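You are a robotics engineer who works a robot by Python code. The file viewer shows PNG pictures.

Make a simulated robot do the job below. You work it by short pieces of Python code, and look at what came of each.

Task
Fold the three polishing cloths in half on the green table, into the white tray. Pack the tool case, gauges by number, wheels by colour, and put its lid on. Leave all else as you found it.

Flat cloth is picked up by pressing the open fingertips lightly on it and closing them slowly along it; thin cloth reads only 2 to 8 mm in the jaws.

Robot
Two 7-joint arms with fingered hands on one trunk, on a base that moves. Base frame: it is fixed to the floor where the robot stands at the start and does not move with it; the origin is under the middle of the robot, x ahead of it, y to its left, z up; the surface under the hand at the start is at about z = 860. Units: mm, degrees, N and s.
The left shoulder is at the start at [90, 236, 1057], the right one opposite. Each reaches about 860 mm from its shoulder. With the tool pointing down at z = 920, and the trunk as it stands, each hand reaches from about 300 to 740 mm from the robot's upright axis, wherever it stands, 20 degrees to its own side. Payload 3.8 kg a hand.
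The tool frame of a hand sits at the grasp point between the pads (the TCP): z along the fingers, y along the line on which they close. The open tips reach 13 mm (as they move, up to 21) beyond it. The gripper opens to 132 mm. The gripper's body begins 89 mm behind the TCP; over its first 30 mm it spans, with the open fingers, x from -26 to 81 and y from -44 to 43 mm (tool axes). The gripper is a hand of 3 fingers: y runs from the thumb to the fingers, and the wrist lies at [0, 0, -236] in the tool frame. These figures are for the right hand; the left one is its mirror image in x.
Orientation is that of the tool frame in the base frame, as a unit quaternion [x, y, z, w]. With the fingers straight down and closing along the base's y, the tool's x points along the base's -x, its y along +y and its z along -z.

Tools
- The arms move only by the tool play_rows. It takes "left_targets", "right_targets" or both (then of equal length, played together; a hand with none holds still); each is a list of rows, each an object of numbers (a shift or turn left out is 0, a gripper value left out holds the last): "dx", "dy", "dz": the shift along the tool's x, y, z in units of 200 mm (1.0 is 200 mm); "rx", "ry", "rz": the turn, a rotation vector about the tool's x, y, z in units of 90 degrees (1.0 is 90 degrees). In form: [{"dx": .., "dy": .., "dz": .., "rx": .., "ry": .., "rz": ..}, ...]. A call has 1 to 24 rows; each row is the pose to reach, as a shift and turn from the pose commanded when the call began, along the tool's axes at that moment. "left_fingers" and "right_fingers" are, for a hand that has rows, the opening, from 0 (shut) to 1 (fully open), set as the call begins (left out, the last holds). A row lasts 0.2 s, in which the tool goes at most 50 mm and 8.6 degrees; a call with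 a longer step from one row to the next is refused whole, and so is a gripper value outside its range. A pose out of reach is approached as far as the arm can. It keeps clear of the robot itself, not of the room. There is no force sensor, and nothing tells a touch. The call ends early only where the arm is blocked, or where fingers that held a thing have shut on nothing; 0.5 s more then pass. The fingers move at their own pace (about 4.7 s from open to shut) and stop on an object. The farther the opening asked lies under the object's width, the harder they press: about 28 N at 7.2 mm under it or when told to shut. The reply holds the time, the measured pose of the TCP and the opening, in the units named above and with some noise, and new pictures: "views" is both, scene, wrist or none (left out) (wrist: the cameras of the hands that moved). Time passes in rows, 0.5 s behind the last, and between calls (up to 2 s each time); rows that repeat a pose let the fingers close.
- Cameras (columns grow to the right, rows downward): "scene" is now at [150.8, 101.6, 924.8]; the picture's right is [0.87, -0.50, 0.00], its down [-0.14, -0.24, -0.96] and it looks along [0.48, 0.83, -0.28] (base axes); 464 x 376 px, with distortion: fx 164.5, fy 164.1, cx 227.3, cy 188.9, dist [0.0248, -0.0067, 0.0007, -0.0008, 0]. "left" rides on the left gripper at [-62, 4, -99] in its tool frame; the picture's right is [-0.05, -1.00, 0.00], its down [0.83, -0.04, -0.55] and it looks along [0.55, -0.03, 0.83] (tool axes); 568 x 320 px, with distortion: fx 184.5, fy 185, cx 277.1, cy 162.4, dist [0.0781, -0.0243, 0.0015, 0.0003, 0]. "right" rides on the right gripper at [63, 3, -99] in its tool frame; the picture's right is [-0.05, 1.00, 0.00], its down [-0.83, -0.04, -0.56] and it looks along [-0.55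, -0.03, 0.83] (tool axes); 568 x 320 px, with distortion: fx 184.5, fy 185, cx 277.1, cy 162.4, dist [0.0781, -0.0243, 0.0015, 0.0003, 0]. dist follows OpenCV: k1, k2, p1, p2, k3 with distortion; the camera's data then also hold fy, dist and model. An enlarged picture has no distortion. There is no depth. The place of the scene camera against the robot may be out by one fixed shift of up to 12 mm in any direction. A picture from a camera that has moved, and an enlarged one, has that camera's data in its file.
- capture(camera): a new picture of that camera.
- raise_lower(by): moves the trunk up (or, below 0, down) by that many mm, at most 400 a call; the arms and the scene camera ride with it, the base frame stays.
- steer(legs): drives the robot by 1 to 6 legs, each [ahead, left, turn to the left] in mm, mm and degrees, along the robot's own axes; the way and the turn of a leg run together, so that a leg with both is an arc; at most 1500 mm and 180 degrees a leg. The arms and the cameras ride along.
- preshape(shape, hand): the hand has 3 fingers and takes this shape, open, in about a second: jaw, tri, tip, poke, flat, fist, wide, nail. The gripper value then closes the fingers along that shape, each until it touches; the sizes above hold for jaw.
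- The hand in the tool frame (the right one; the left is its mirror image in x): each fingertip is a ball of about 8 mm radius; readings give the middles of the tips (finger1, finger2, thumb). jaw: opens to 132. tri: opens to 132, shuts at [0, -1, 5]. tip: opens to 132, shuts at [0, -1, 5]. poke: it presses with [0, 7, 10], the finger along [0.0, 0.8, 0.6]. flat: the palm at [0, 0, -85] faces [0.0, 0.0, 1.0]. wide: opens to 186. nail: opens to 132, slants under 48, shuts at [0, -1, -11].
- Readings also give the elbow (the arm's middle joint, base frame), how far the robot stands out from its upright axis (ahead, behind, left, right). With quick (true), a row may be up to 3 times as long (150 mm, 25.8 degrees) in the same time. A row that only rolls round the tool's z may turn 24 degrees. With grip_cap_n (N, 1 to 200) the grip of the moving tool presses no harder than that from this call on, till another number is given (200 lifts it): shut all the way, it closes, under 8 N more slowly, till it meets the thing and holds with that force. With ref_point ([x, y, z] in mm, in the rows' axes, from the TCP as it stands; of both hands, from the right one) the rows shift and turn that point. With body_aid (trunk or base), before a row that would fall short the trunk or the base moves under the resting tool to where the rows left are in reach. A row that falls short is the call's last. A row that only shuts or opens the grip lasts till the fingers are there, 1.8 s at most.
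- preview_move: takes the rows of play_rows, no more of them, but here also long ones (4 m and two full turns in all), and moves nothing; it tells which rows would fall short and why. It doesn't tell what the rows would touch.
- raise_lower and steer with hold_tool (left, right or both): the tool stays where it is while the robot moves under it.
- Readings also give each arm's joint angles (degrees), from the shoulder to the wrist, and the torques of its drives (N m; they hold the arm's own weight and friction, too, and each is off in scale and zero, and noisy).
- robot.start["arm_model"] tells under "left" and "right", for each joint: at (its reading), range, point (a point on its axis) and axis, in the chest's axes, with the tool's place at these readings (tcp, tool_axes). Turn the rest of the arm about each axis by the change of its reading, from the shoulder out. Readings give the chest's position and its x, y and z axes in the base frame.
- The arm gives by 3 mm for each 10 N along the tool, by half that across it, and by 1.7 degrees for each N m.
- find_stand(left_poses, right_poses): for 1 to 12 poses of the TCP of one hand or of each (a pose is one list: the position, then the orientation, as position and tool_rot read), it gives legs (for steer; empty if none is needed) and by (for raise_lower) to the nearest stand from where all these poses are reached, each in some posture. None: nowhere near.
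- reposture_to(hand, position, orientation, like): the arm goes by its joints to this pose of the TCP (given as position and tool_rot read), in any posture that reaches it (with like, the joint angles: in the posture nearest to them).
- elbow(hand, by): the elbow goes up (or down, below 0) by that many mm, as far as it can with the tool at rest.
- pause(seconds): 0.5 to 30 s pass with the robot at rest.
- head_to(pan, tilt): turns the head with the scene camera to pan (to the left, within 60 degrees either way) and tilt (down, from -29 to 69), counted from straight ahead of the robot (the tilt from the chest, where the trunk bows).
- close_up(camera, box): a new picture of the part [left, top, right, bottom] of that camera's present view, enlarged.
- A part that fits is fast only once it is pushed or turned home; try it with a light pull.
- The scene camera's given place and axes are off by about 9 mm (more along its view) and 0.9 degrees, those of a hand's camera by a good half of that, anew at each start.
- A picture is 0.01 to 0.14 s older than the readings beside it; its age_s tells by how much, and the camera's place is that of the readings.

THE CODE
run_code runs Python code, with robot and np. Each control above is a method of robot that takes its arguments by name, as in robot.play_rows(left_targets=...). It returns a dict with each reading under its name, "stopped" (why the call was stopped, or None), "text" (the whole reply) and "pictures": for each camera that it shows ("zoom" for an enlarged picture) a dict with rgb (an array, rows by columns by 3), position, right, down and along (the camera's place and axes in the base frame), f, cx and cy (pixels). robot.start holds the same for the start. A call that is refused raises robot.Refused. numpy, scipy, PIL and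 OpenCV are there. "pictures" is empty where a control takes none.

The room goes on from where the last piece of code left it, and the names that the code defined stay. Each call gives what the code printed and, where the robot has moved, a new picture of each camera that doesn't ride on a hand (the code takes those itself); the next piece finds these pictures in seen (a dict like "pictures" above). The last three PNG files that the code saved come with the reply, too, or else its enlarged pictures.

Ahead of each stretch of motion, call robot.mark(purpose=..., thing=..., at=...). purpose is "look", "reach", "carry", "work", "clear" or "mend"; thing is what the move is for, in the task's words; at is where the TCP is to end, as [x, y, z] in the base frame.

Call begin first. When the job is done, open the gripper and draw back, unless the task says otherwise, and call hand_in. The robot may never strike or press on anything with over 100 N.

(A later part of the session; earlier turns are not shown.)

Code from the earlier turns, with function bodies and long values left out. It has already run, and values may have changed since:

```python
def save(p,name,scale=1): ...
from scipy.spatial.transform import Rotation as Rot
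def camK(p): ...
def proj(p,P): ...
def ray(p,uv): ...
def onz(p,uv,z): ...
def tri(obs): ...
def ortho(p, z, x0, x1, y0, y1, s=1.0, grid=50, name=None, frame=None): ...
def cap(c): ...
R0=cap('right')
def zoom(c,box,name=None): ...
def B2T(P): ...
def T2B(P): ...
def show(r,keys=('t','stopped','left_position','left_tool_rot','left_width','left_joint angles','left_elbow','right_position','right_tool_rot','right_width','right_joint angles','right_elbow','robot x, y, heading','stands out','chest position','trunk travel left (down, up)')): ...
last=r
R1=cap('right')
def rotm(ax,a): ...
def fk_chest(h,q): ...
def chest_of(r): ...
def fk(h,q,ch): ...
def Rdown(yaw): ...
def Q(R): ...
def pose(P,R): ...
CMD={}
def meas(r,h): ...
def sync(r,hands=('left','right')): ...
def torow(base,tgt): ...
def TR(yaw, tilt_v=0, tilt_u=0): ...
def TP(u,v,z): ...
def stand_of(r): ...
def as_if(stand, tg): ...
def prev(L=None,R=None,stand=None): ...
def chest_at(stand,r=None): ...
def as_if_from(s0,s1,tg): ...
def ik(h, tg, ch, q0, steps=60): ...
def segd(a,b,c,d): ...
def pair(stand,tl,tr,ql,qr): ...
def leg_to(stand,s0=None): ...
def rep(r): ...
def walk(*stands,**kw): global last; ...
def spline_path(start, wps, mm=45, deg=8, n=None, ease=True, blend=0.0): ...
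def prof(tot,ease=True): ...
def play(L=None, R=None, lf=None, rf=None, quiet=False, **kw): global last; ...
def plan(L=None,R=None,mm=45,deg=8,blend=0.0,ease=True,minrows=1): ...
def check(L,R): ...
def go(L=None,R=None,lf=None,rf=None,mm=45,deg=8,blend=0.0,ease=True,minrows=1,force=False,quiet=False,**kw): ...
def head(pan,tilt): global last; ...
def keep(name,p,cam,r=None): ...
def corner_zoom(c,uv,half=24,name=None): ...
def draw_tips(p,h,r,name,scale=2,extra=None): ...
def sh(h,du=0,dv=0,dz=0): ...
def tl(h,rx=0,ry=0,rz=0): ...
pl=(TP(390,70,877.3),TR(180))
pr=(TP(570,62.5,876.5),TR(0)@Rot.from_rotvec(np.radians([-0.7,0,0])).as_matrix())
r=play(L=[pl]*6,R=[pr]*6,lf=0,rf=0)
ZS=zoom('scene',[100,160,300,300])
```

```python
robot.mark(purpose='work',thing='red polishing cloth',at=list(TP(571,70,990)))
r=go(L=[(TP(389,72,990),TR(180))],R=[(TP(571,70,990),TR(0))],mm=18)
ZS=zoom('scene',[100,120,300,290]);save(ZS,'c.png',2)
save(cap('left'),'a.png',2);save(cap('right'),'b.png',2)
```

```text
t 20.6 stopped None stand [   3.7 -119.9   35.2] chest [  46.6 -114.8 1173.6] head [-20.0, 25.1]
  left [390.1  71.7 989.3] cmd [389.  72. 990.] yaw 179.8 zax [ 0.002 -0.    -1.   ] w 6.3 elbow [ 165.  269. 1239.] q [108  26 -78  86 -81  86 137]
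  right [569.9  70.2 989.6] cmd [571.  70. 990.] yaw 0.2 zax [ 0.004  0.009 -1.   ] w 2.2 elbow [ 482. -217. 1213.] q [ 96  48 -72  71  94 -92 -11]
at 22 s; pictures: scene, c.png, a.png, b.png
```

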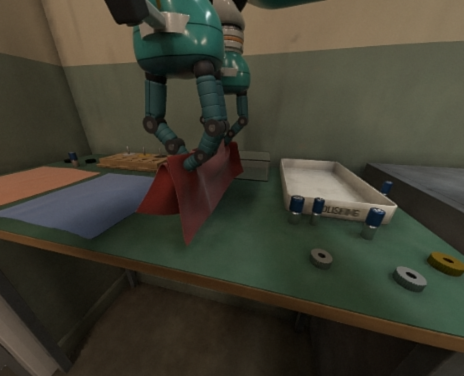

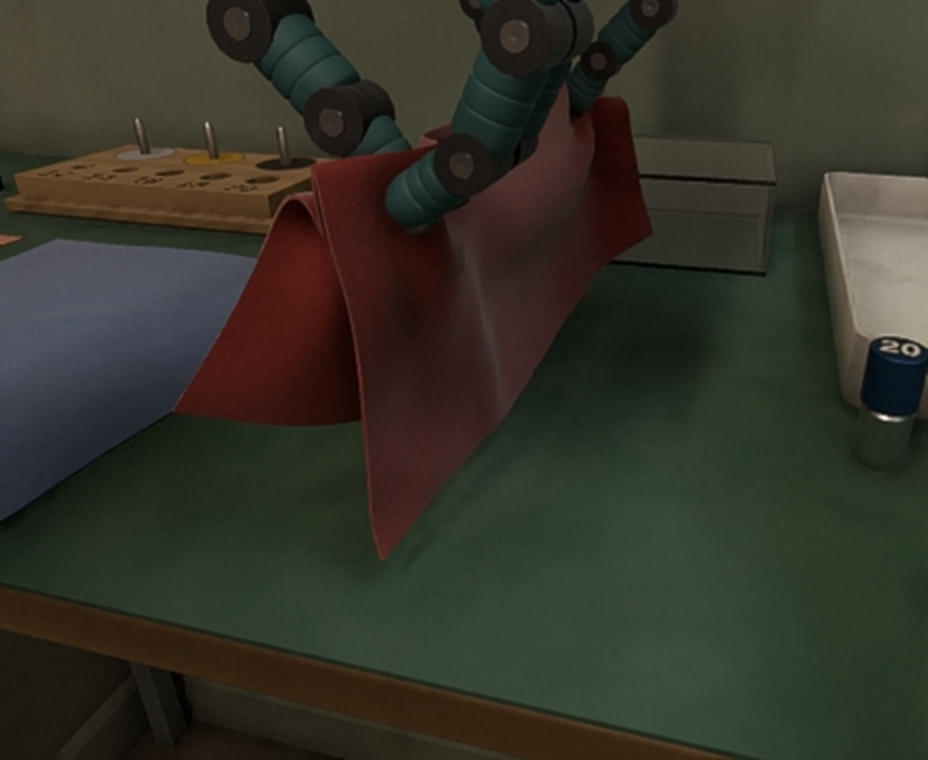

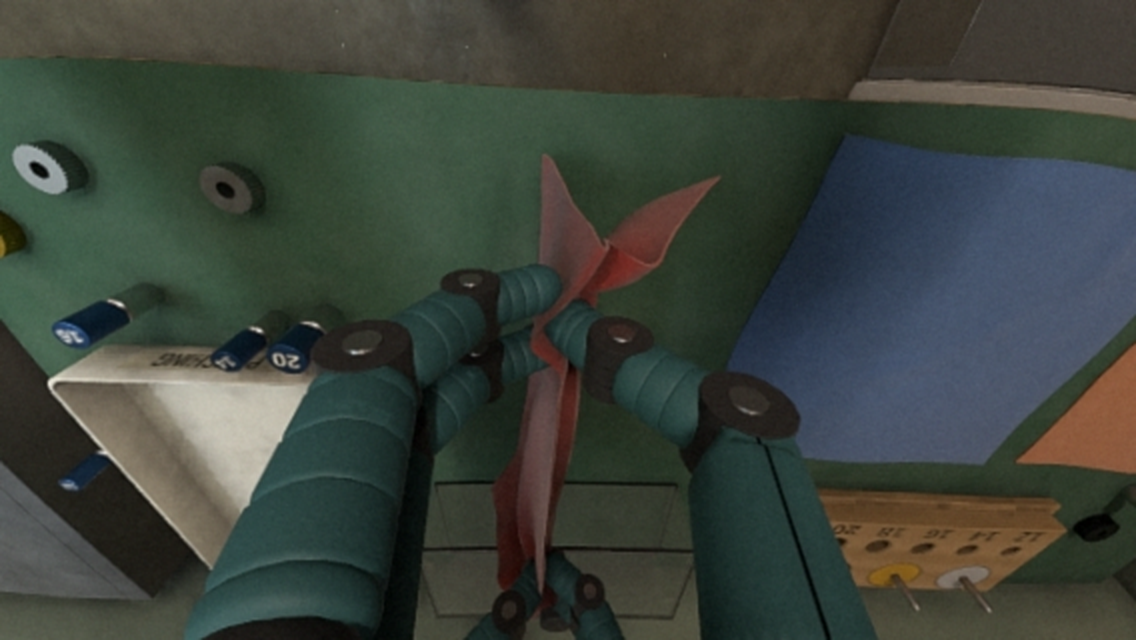

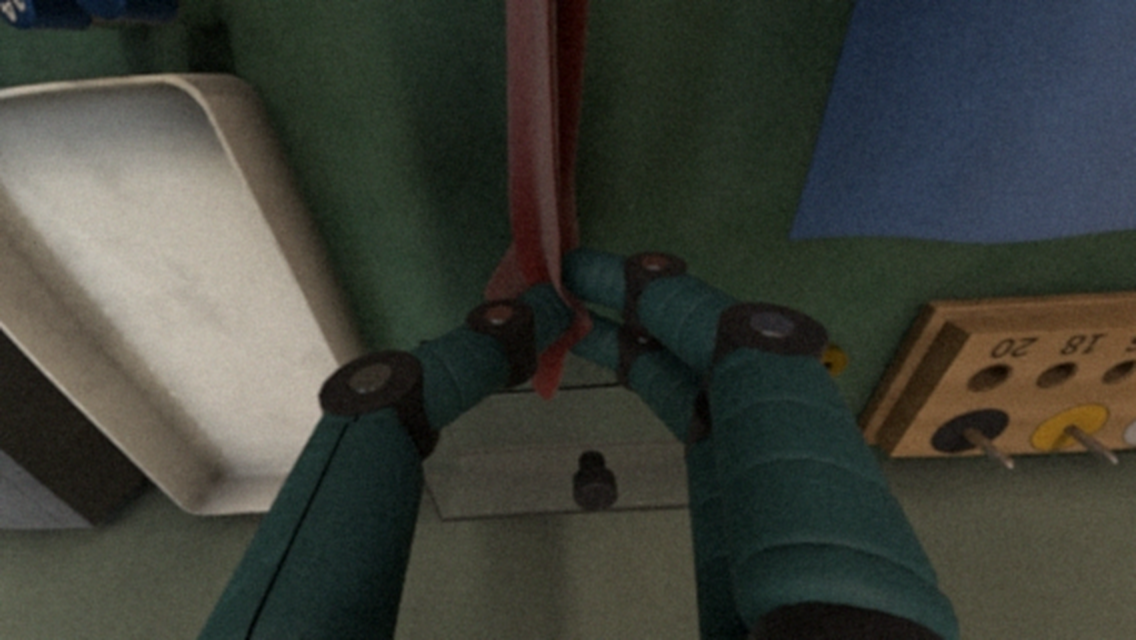

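```python
def both(un,v,z,tilt=0,sep=182,dv=0):
    return (TP(un,v,z),TR(180,tilt_u=tilt)),(TP(un+sep,v+dv,z),TR(0,tilt_u=tilt))
def go2(wps,**kw):
    W=[both(*w) for w in wps]
    return go(L=[w[0] for w in W],R=[w[1] for w in W],**kw)
robot.mark(purpose='work',thing='red polishing cloth',at=list(TP(571,-5,895)))
r=go2([(389,66,965),(389,40,925),(389,-5,895)],mm=18,blend=1)
ZS=zoom('scene',[130,150,330,300]);save(ZS,'c.png',2)
save(cap('left'),'a.png',2);save(cap('right'),'b.png',2)
```

```text
t 23.9 stopped None stand [   3.7 -119.9   35.2] chest [  46.5 -114.8 1173.5] head [-20.0, 25.1]
  left [390.3  -4.5 895.5] cmd [389.  -5. 895.] yaw 179.9 zax [ 0.     0.002 -1.   ] w 6.3 elbow [ 197.  217. 1186.] q [103  13 -84  82 -88  79 144]
  right [570.4  -4.6 894.7] cmd [571.  -5. 895.] yaw 0.0 zax [ 0.003  0.005 -1.   ] w 2.2 elbow [ 492. -291. 1174.] q [ 84  58 -75  85  90 -81 -10]
at 24 s; pictures: scene, c.png, a.png, b.png
```

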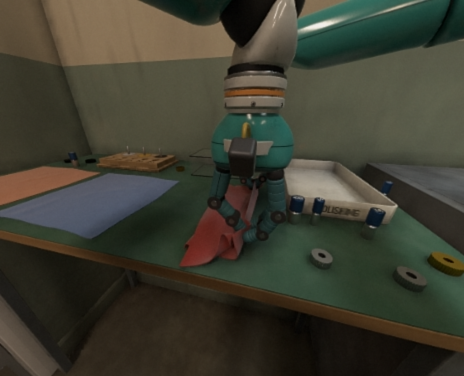

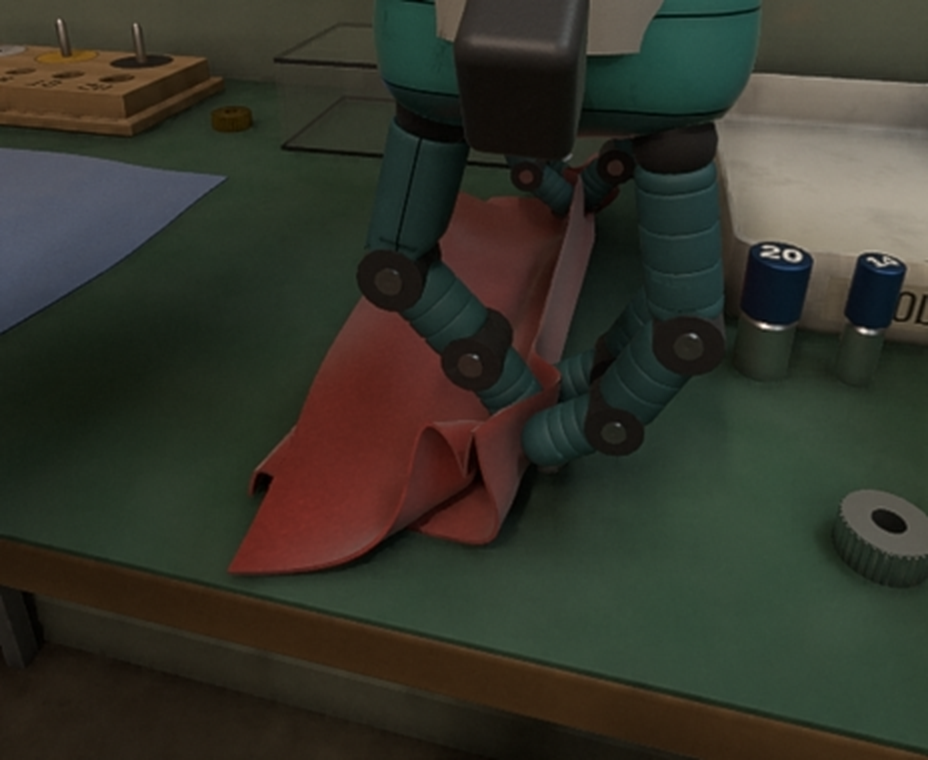

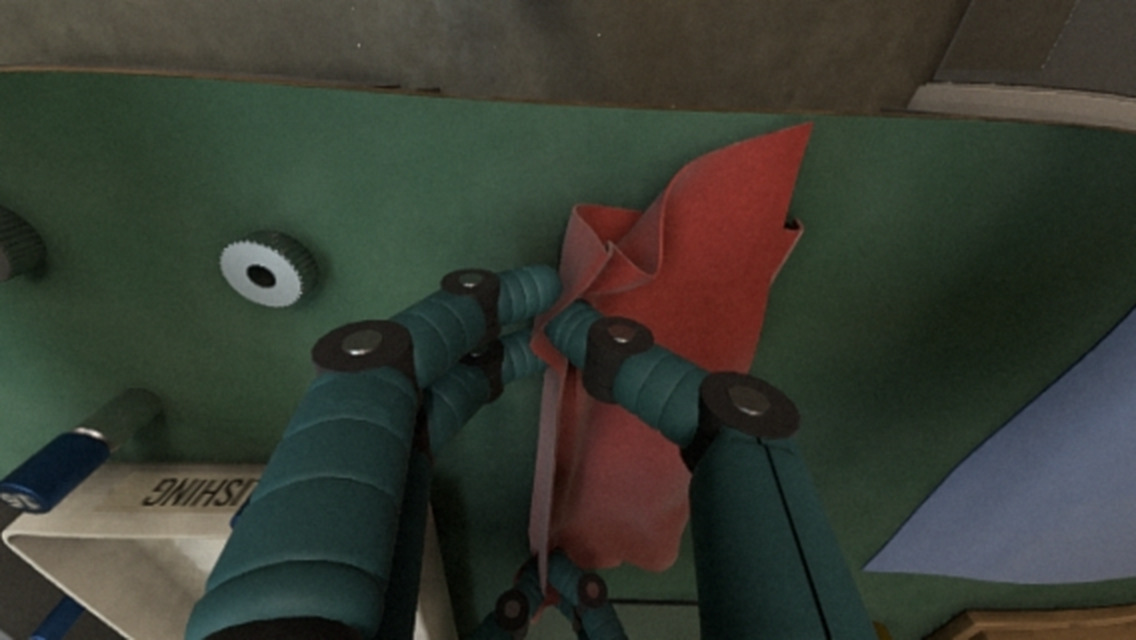

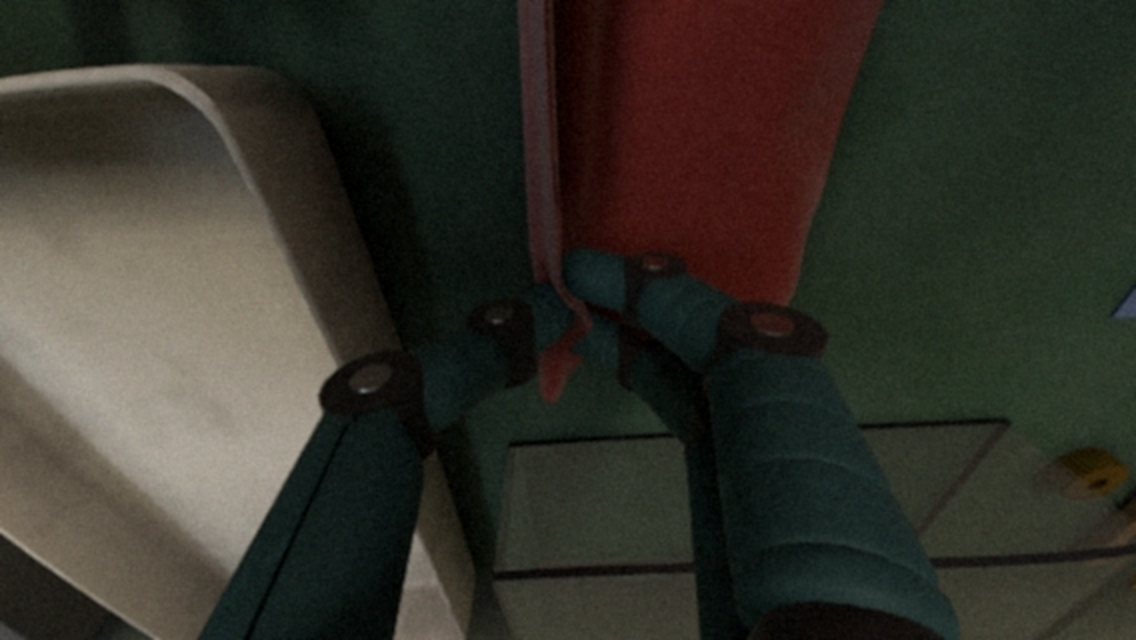

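```python
for st in [(110,-310,35)]:
    W=[both(560,-90,1075,20),both(560,-90,1000,20),both(560,-195,905,20)]
    print(prev(L=[w[0] for w in W],R=[w[1] for w in W],stand=st)['text'].split('\n')[0])
robot.mark(purpose='carry',thing='red polishing cloth',at=list(TP(740,-95,1075)))
r=go2([(395,45,975,5),(452,95,1075,20)],mm=30,blend=2)
ZS=cap('scene');save(ZS,'c.png',2)
r=walk((110,-310,35))
L4=keep('L4',cap('left'),'left');R4=keep('R4',cap('right'),'right');S4=keep('S4',cap('scene'),'scene')
save(L4,'a.png',2);save(R4,'b.png',2);save(S4,'c.png',2)
```

```text
every row is in reach
t 26.1 stopped None stand [   3.7 -119.9   35.2] chest [  46.4 -114.9 1173.8] head [-20.0, 25.1]
  left [ 452.3   94.4 1074.9] cmd [ 452.   95. 1075.] yaw 179.8 zax [ 0.001  0.34  -0.94 ] w 5.9 elbow [ 196.  169. 1291.] q [122  11 -83  58 -84 101 125]
  right [ 632.6   94.9 1074.2] cmd [ 634.   95. 1075.] yaw 0.2 zax [-0.003  0.339 -0.941] w 2.2 elbow [ 484. -237. 1231.] q [ 98  51 -63  60  99 -85 -25]
t 32.5 stopped stopped in leg 1: the robot was blocked (the scanner: something stands in the base's way); the commanded pose is now the measured one stand [  83.4 -260.4   35.1] chest [ 175.  -212.6 1173.9] head [-20.0, 25.1]
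  left [ 532.5  -46.1 1075.5] cmd [ 532.5  -46.1 1075.5] yaw 179.9 zax [ 0.001  0.342 -0.94 ] w 5.9 elbow [ 275.   26. 1291.] q [122  11 -83  58 -84 101 124]
  right [ 711.4  -45.7 1075. ] cmd [ 711.4  -45.7 1075. ] yaw 0.1 zax [-0.     0.338 -0.941] w 2.2 elbow [ 563. -377. 1232.] q [ 98  51 -63  60  99 -85 -24]
at 33 s; pictures: scene, a.png, b.png, c.png
```

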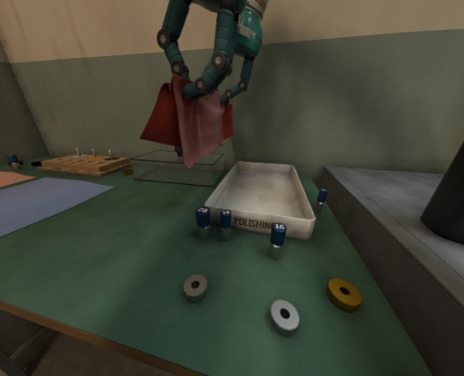

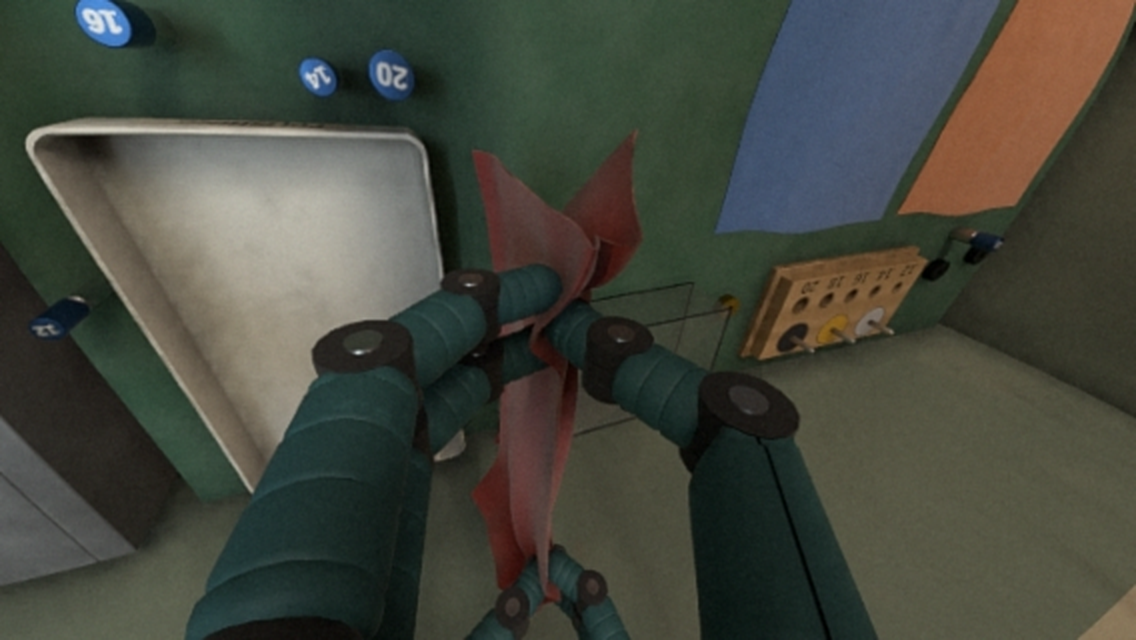

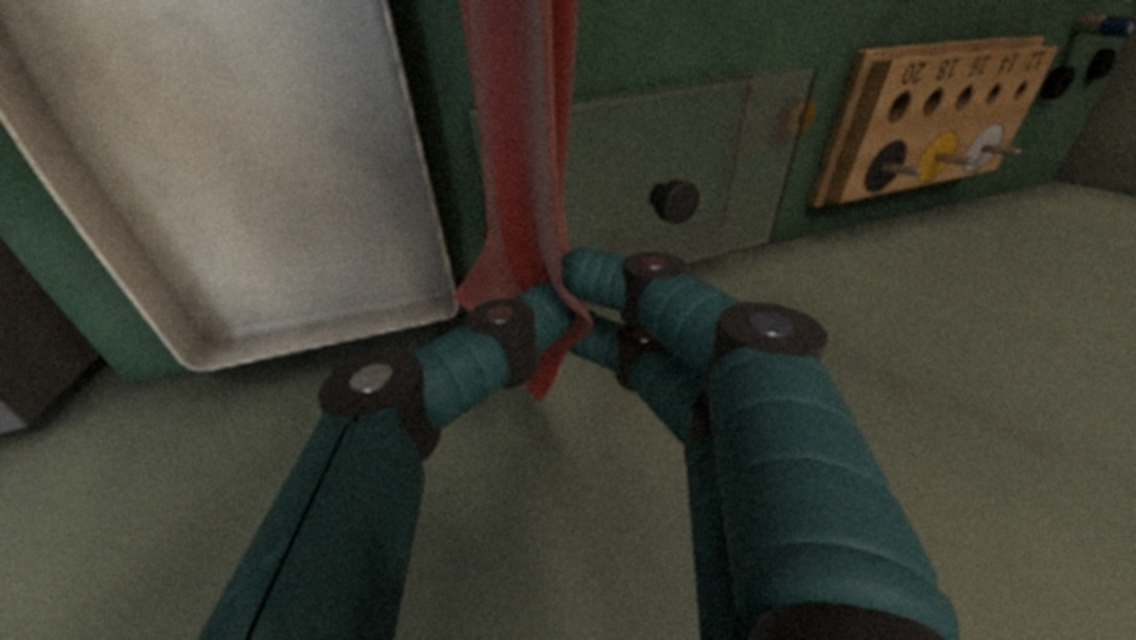

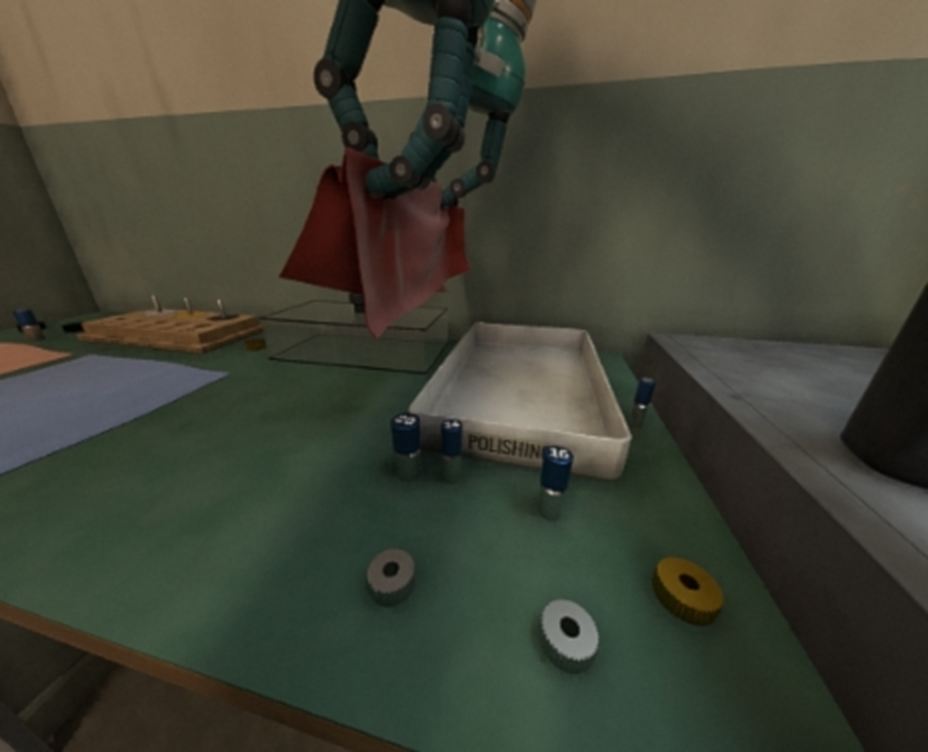

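```python
robot.mark(purpose='look',thing='white tray and the bench beside it',at=list(CMD['right'][0]))
S5=keep('S5',head(-45,12),'scene');save(S5,'c.png',2)
ortho(L4,900,450,850,-350,50,2,25,'a.png',frame=T2B)
ortho(R4,900,450,850,-350,50,2,25,'b.png',frame=T2B)
print(B2T(S5['position']))
```

```text
[ 285.116 -218.513 1075.4  ]
at 34 s; pictures: scene, c.png, a.png, b.png
```

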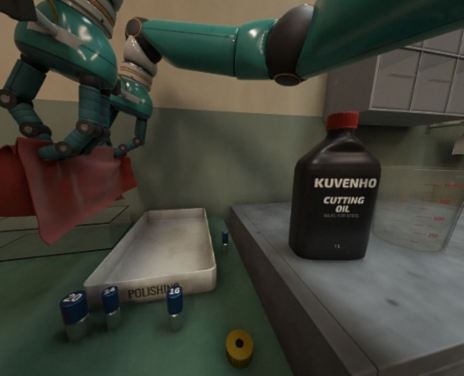

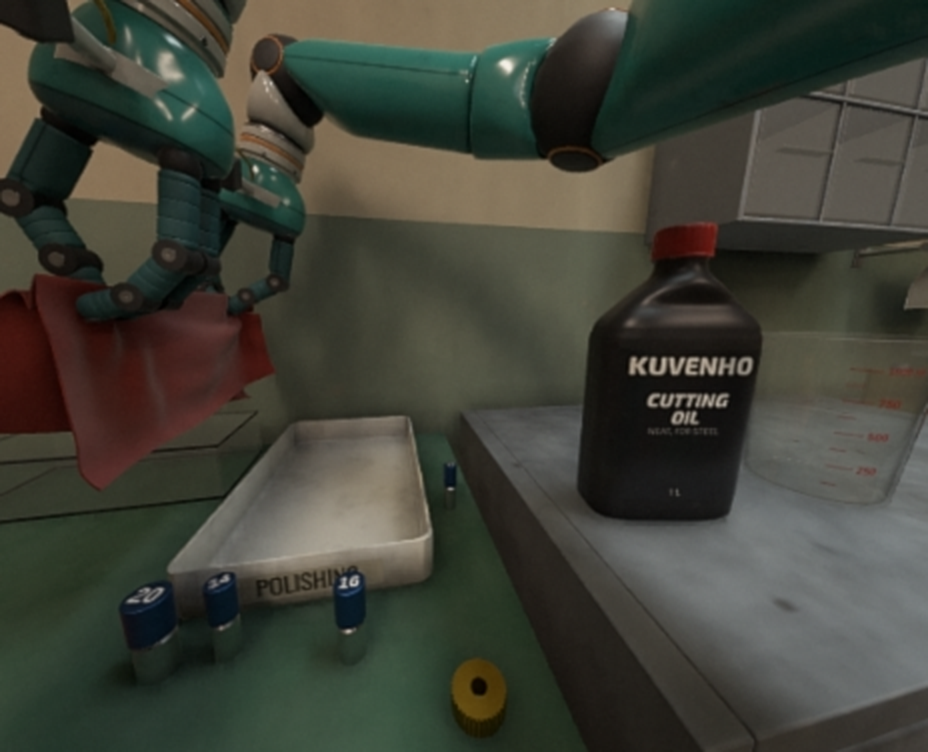

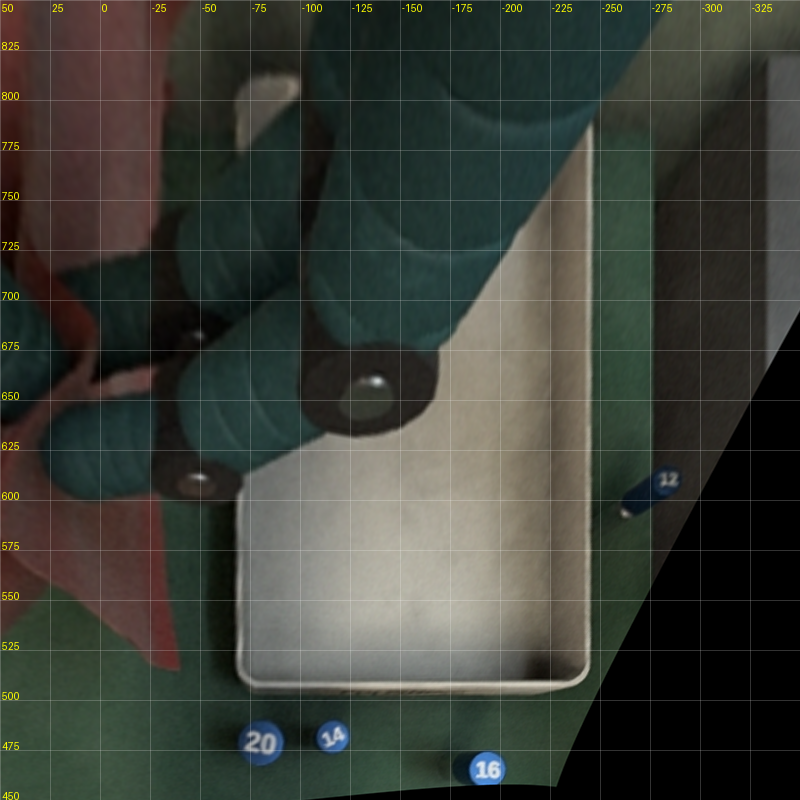

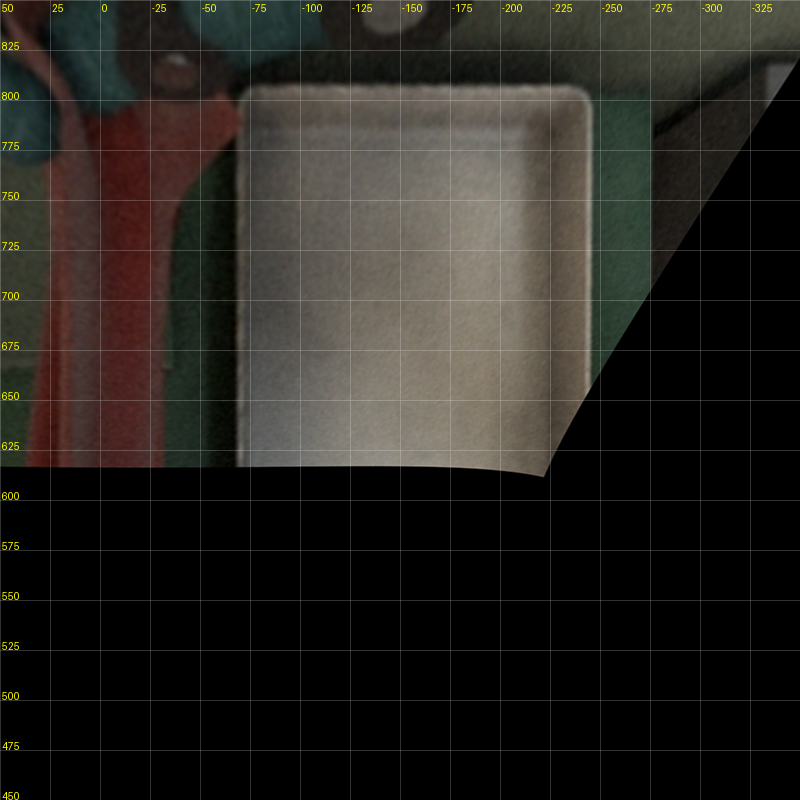

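```python
np.set_printoptions(precision=1,suppress=True,linewidth=160)
print('bench edge',B2T(tri([(S5,(462/2,411/2)),(R0,(562/2,615/2)),(R1,(560/2,522/2)),(L4,(135/2,549/2))])[0]),tri([(S5,(462/2,411/2)),(R0,(562/2,615/2)),(R1,(560/2,522/2)),(L4,(135/2,549/2))])[1])
for zb in (905,920):
    B=B2T(onz(S5,[(582/2,500/2),(605/2,517/2),(730/2,517/2)],zb));print(zb,B)
    c,D=ray(S5,[(686/2,224/2),(600/2,325/2)]);c=B2T(c);D=B2T(D)
    dist=np.linalg.norm((B[1]+B[2])[:2]/2-c[:2])+30
    print('cap top',c+D[0]*dist/np.linalg.norm(D[0][:2]))
c,D=ray(S5,[(645/2,245/2),(740/2,219/2),(755/2,110/2)]);c=B2T(c);D=B2T(D)
X=c+D[0]*(820-c[0])/D[0][0];print('rack at wall',X);print('rack front',c+D[1]*(X[1]-c[1])/D[1][1],c+D[2]*(X[1]-c[1])/D[2][1])
print('g12 top',B2T(tri([(S5,(450/2,466/2)),(L4,(47/2,328/2)),(R0,(518/2,525/2)),(S4,(647/2,382/2))])[0]))
print('g16 top',B2T(tri([(S5,(350/2,581/2)),(L4,(103/2,20/2)),(R0,(526/2,401/2)),(S4,(558/2,453/2))])[0]))
print('g20 top',B2T(tri([(S5,(146/2,594/2)),(L4,(391/2,75/2)),(R0,(678/2,360/2)),(S4,(406/2,420/2))])[0]))
print('tray NR',B2T(tri([(S5,(428/2,540/2)),(L4,(30/2,135/2)),(R0,(501/2,447/2)),(S4,(630/2,440/2))])[0]))
qL=last['left_joint angles'];qR=last['right_joint angles']
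for st in [(83,-260,35),(83,-260,25),(90,-200,20),(130,-150,15),(130,-100,0)]:
  for w in [(560,-90,1000,20),(560,-190,905,20),(560,-190,905,0)]:
    print(st,w);pair(st,*both(*w),qL,qR)
```

```text
bench edge [ 801.9 -325.7  910.3] [7.3, 4.7, 4.6, 4.2]
905 [[ 530.4 -377.3  905. ]
 [ 504.8 -382.8  905. ]
 [ 488.8 -484.7  905. ]]
cap top [ 529.1 -443.4 1138.6]
920 [[ 508.9 -363.4  920. ]
 [ 485.5 -368.3  920. ]
 [ 470.8 -461.2  920. ]]
cap top [ 509.6 -425.4 1133.5]
rack at wall [ 820.  -638.8 1178.6]
rack front [ 661.  -638.8 1180.8] [ 665.9 -638.8 1299.3]
g12 top [ 599.2 -271.   914.4]
g16 top [ 463.3 -187.8  914.8]
g20 top [474.1 -79.5 916.4]
tray NR [ 508.  -238.8  903.2]
(83, -260, 35) (560, -90, 1000, 20)
  left err 0 [118.  -2. -86.  44. -87.  96. 123.] elbow [ 296.  -31. 1239.]
  right err 0 [ 88.  56. -63.  62.  98. -78. -30.] elbow [ 570. -414. 1194.]
  min arm-arm 149
(83, -260, 35) (560, -190, 905, 20)
  left err 79 [ 121.  -13. -109.   36.  -66.   80.  136.] elbow [ 296.  -88. 1222.]
  right err 0 [ 73.  68. -63.  76.  99. -67. -34.] elbow [ 561. -507. 1159.]
  min arm-arm 182
(83, -260, 35) (560, -190, 905, 0)
  left err 0 [107.  -9. -81.  40. -84.  83. 124.] elbow [ 299.  -48. 1176.]
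  right err 0 [ 84.  58. -73.  65.  91. -84. -30.] elbow [ 570. -433. 1173.]
  min arm-arm 149
(83, -260, 25) (560, -90, 1000, 20)
  left err 0 [114.  13. -87.  61. -86.  97. 135.] elbow [ 329.   17. 1252.]
  right err 0 [ 96.  36. -65.  41.  98. -80. -41.] elbow [ 528. -378. 1196.]
  min arm-arm 127
(83, -260, 25) (560, -190, 905, 20)
  left err 0 [109.  -8. -91.  43. -89.  92. 136.] elbow [ 334.  -84. 1185.]
  right err 0 [ 81.  51. -65.  61.  97. -71. -41.] elbow [ 535. -486. 1146.]
  min arm-arm 131
(83, -260, 25) (560, -190, 905, 0)
  left err 0 [104.   7. -83.  58. -85.  81. 137.] elbow [ 336.    4. 1183.]
  right err 0 [ 91.  38. -74.  46.  90. -85. -39.] elbow [ 532. -402. 1167.]
  min arm-arm 130
(90, -200, 20) (560, -90, 1000, 20)
  left err 0 [115.  12. -87.  64. -85.  98. 143.] elbow [ 359.   49. 1253.]
  right err 0 [ 94.  39. -64.  48.  98. -81. -41.] elbow [ 525. -375. 1194.]
  min arm-arm 126
(90, -200, 20) (560, -190, 905, 20)
  left err 0 [110. -11. -90.  39. -87.  93. 141.] elbow [ 350.  -65. 1182.]
  right err 0 [ 80.  52. -64.  63.  98. -73. -45.] elbow [ 519. -470. 1146.]
  min arm-arm 122
(90, -200, 20) (560, -190, 905, 0)
  left err 0 [104.   6. -83.  60. -85.  81. 145.] elbow [ 365.   33. 1185.]
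  right err 0 [ 90.  41. -74.  52.  90. -85. -41.] elbow [ 526. -395. 1167.]
  min arm-arm 126
(130, -150, 15) (560, -90, 1000, 20)
  left err 0 [115.  15. -85.  76. -82.  99. 157.] elbow [ 418.   90. 1261.]
  right err 0 [ 92.  44. -64.  65.  99. -80. -35.] elbow [ 547. -396. 1191.]
  min arm-arm 138
(130, -150, 15) (560, -190, 905, 20)
  left err 0 [111.  -8. -90.  51. -85.  94. 155.] elbow [ 407.  -22. 1191.]
  right err 0 [ 78.  55. -64.  74.  98. -72. -43.] elbow [ 527. -478. 1146.]
  min arm-arm 127
(130, -150, 15) (560, -190, 905, 0)
  left err 0 [104.   9. -84.  72. -86.  80. 159.] elbow [ 425.   73. 1190.]
  right err 0 [ 88.  46. -74.  67.  90. -85. -36.] elbow [ 545. -413. 1170.]
  min arm-arm 137
(130, -100, 0) (560, -90, 1000, 20)
  left err 0 [112.  25. -85.  84. -79. 100. 170.] elbow [ 479.  115. 1262.]
  right err 0 [ 99.  24. -65.  42. 100. -84. -53.] elbow [ 489. -327. 1195.]
  min arm-arm 97
(130, -100, 0) (560, -190, 905, 20)
  left err 0 [108.   2. -90.  58. -83.  95. 166.] elbow [ 459.    3. 1194.]
  right err 0 [ 86.  35. -66.  52.  99. -77. -59.] elbow [ 477. -409. 1142.]
  min arm-arm 85
(130, -100, 0) (560, -190, 905, 0)
  left err 0 [ 124.   15. -114.   79.  -55.   56.  162.] elbow [ 458.   46. 1294.]
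  right err 0 [ 94.  26. -75.  44.  90. -85. -53.] elbow [ 488. -346. 1166.]
  min arm-arm 96
at 34 s; pictures: none, as the robot has not moved
```

```python
robot.mark(purpose='carry',thing='red polishing cloth',at=list(TP(747,-192,892)))
r=robot.elbow(hand='right',by=90);last=r;rep(r)
S=head(-22,24)
r=go2([(563,-58,1010,18),(565,-105,980,14)],mm=22,blend=1)
ZS=zoom('scene',[130,90,350,270]);save(ZS,'c.png',2)
save(cap('left'),'a.png',2);save(cap('right'),'b.png',2)
```

```text
t 35.5 stopped None stand [  83.4 -260.4   35.1] chest [ 175.  -212.6 1173.9] head [-45.0, 12.1]
  left [ 532.6  -46.1 1075. ] cmd [ 532.5  -46.1 1075.5] yaw 179.9 zax [ 0.   0.3 -0.9] w 5.9 elbow [ 275.   26. 1291.] q [122  11 -83  58 -84 101 124]
  right [ 711.6  -46.1 1074.6] cmd [ 711.4  -45.7 1075. ] yaw 0.1 zax [ 0.   0.3 -0.9] w 2.2 elbow [ 538. -370. 1319.] q [ 119   52 -111   60  135  -66  -34]
t 38.9 stopped None stand [  83.3 -260.3   35.1] chest [ 174.6 -212.6 1174. ] head [-21.9, 23.9]
  left [ 565.2 -105.2  979.4] cmd [ 565. -105.  980.] yaw 180.0 zax [ 0.   0.2 -1. ] w 5.9 elbow [ 298.  -30. 1225.] q [115  -3 -84  42 -86  92 122]
  right [ 746.3 -104.1  979.2] cmd [ 747. -105.  980.] yaw -0.0 zax [-0.   0.2 -1. ] w 2.2 elbow [ 555. -382. 1276.] q [ 111   54 -114   59  132  -63  -40]
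at 39 s; pictures: scene, c.png, a.png, b.png
```

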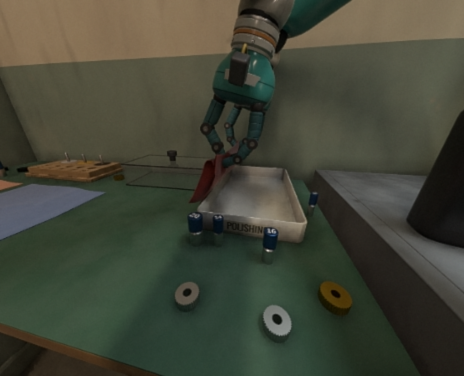

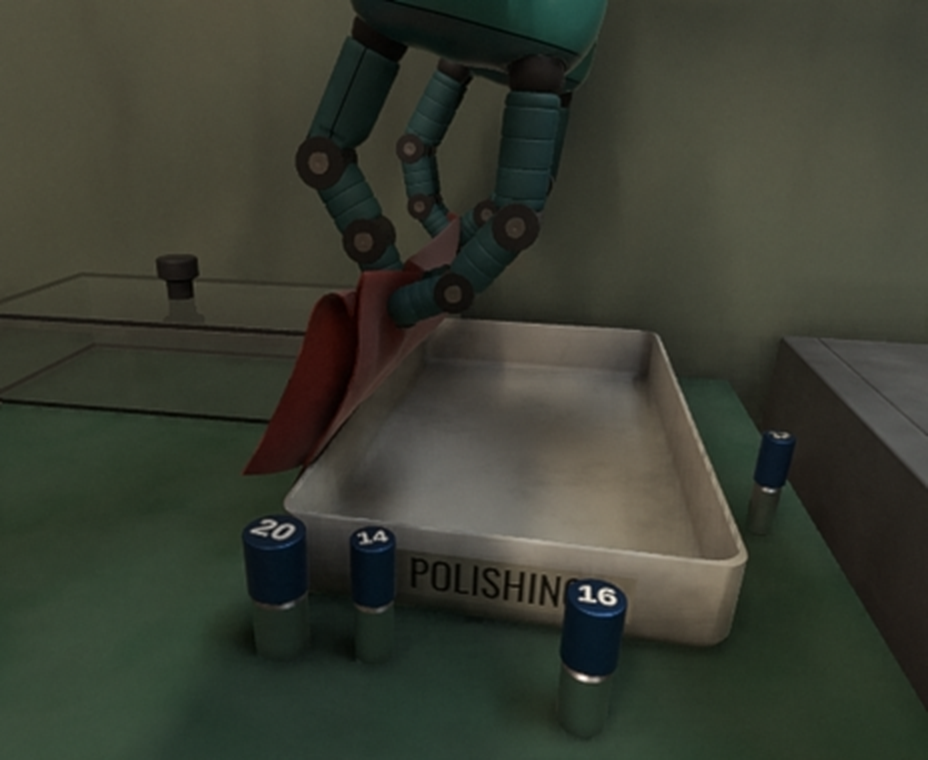

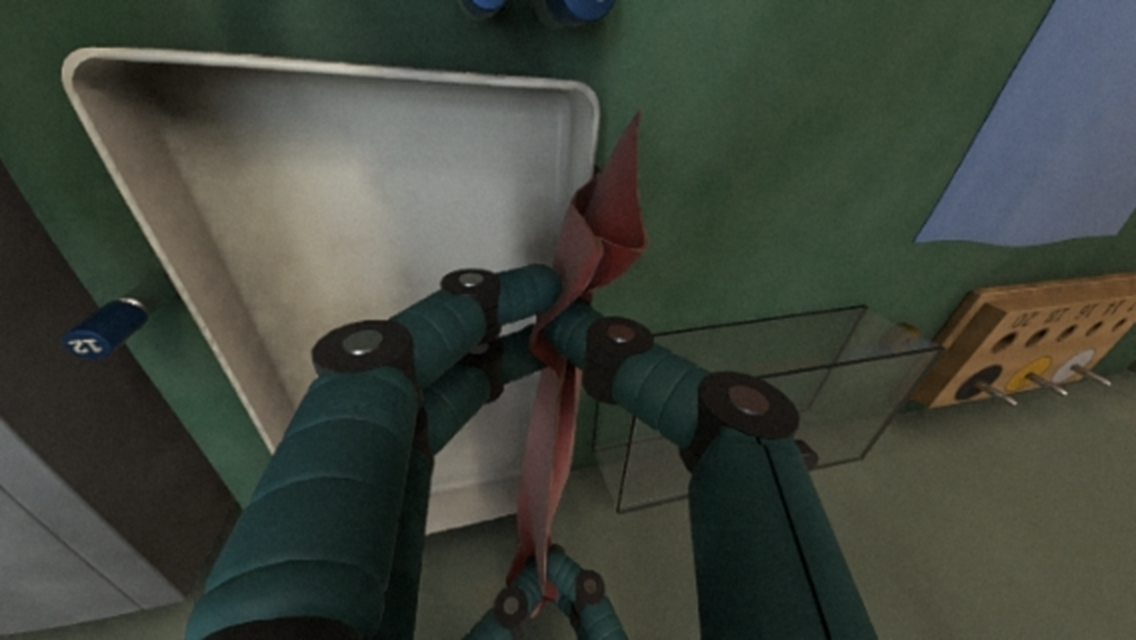

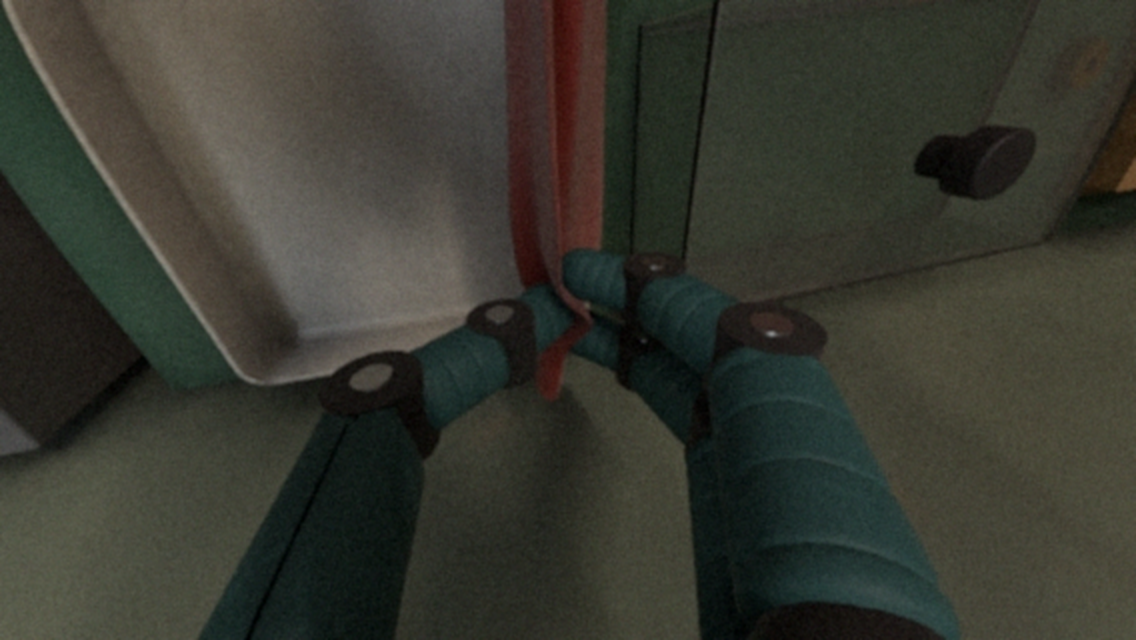

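```python
r=go2([(563,-160,945,6),(561,-193,905,1),(561,-195,893,1)],mm=16,blend=0.7)
ZS=zoom('scene',[160,120,340,266]);save(ZS,'c.png',2)
save(cap('left'),'a.png',2);save(cap('right'),'b.png',2)
```

```text
t 41.6 stopped None stand [  83.4 -260.4   35.1] chest [ 174.5 -212.9 1174.6] head [-21.9, 23.9]
  left [ 561.3 -195.   893.4] cmd [ 561. -195.  893.] yaw -180.0 zax [ 0.  0. -1.] w 5.9 elbow [ 298.  -62. 1170.] q [107 -12 -82  36 -84  82 123]
  right [ 742.2 -195.2  891.9] cmd [ 743. -195.  893.] yaw 0.2 zax [-0.  0. -1.] w 2.2 elbow [ 563. -403. 1254.] q [ 106   56 -120   66  124  -61  -37]
at 42 s; pictures: scene, c.png, a.png, b.png
```

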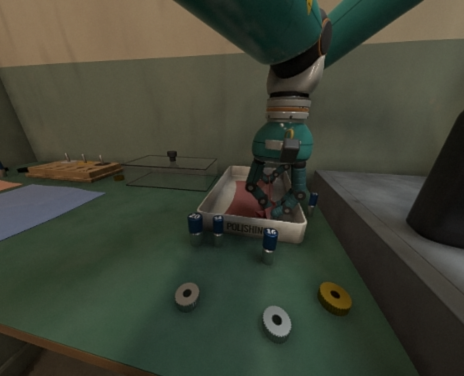

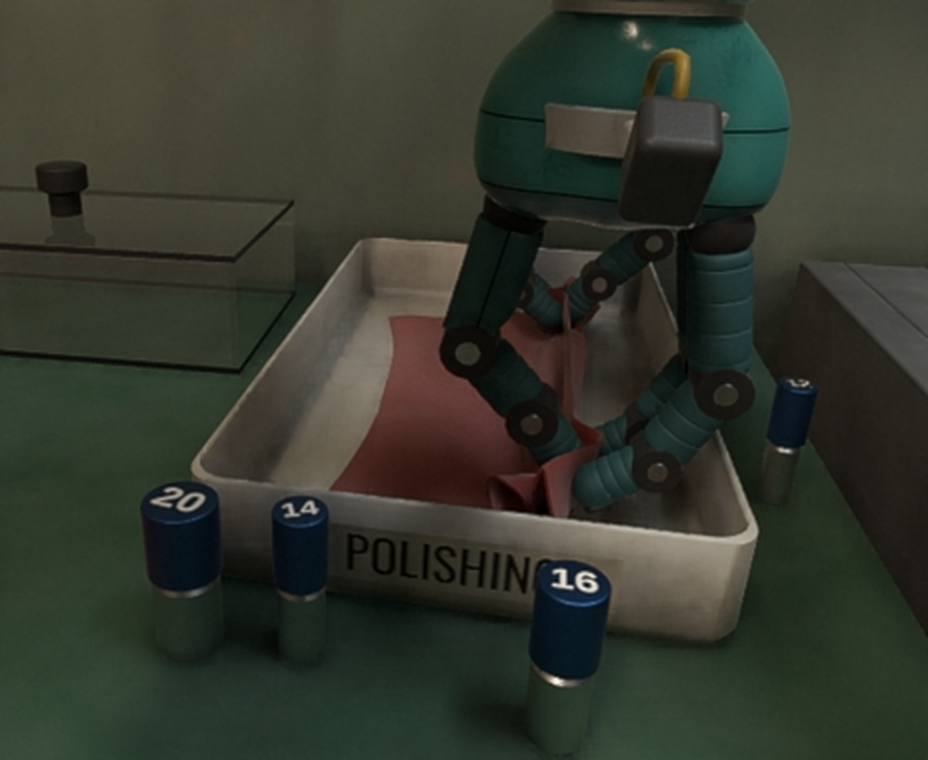

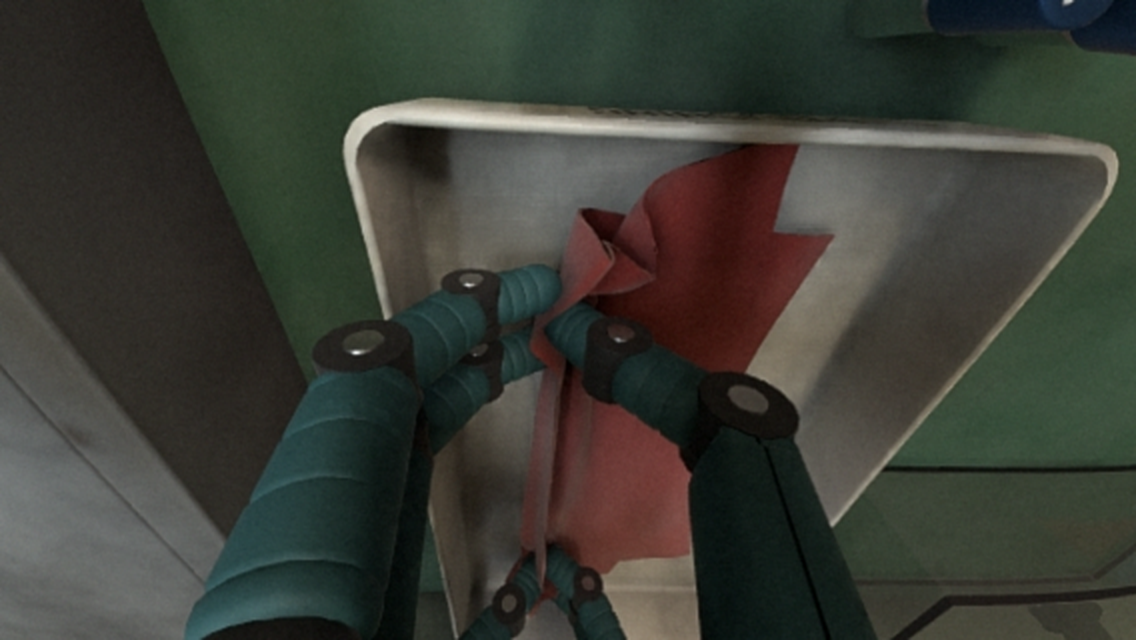

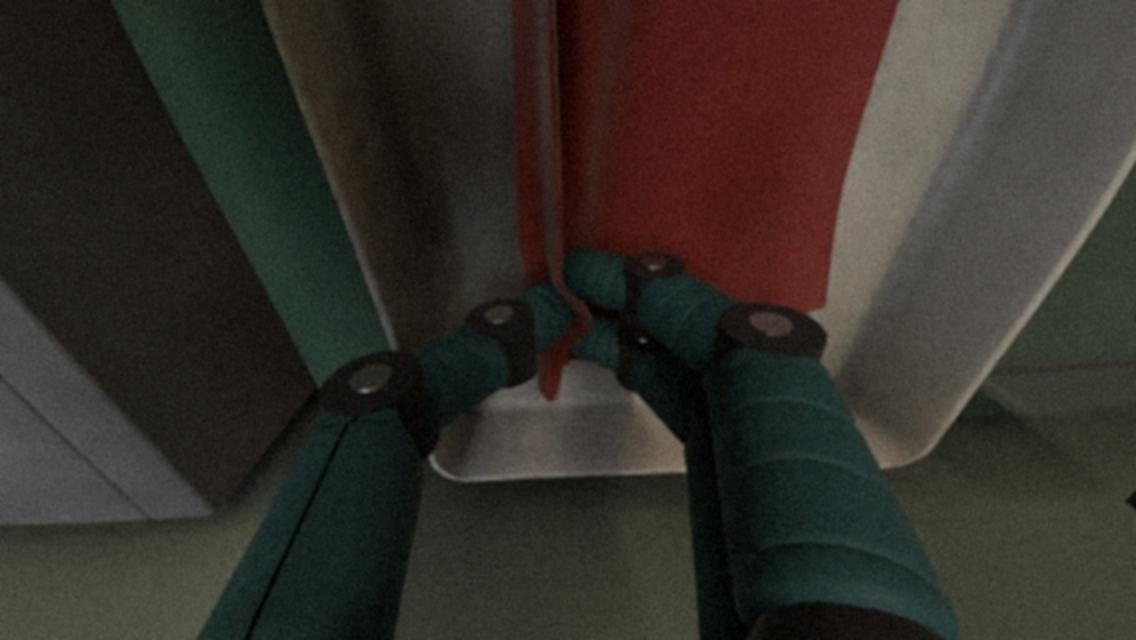

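```python
robot.mark(purpose='clear',thing='red polishing cloth',at=list(TP(730,-185,985)))
W=[both(561,-195,893,1)]*3+[both(561,-197,897,1),both(561,-201,904,0),both(561,-204,912,-1),both(560,-203,930,-1),both(555,-195,960,0),both(548,-185,985,0)]
r=play(L=[w[0] for w in W],R=[w[1] for w in W],lf=0.17,rf=0.17)
ZS=zoom('scene',[160,120,340,266]);save(ZS,'c.png',2)
L5=cap('left');R5=cap('right')
save(L5,'a.png',2);save(R5,'b.png',2)
```

```text
t 44.5 stopped None stand [  83.3 -260.3   35.1] chest [ 175.4 -211.7 1173.1] head [-21.9, 23.9]
  left [ 547.5 -185.1  985.4] cmd [ 548. -185.  985.] yaw 179.9 zax [ 0. -0. -1.] w 21.8 elbow [ 297.  -19. 1225.] q [114  -1 -77  50 -80  88 129]
  right [ 730.8 -185.1  984.1] cmd [ 730. -185.  985.] yaw 0.2 zax [ 0. -0. -1.] w 22.2 elbow [ 548. -406. 1306.] q [ 117   59 -122   69  126  -70  -35]
at 44 s; pictures: scene, c.png, a.png, b.png
```

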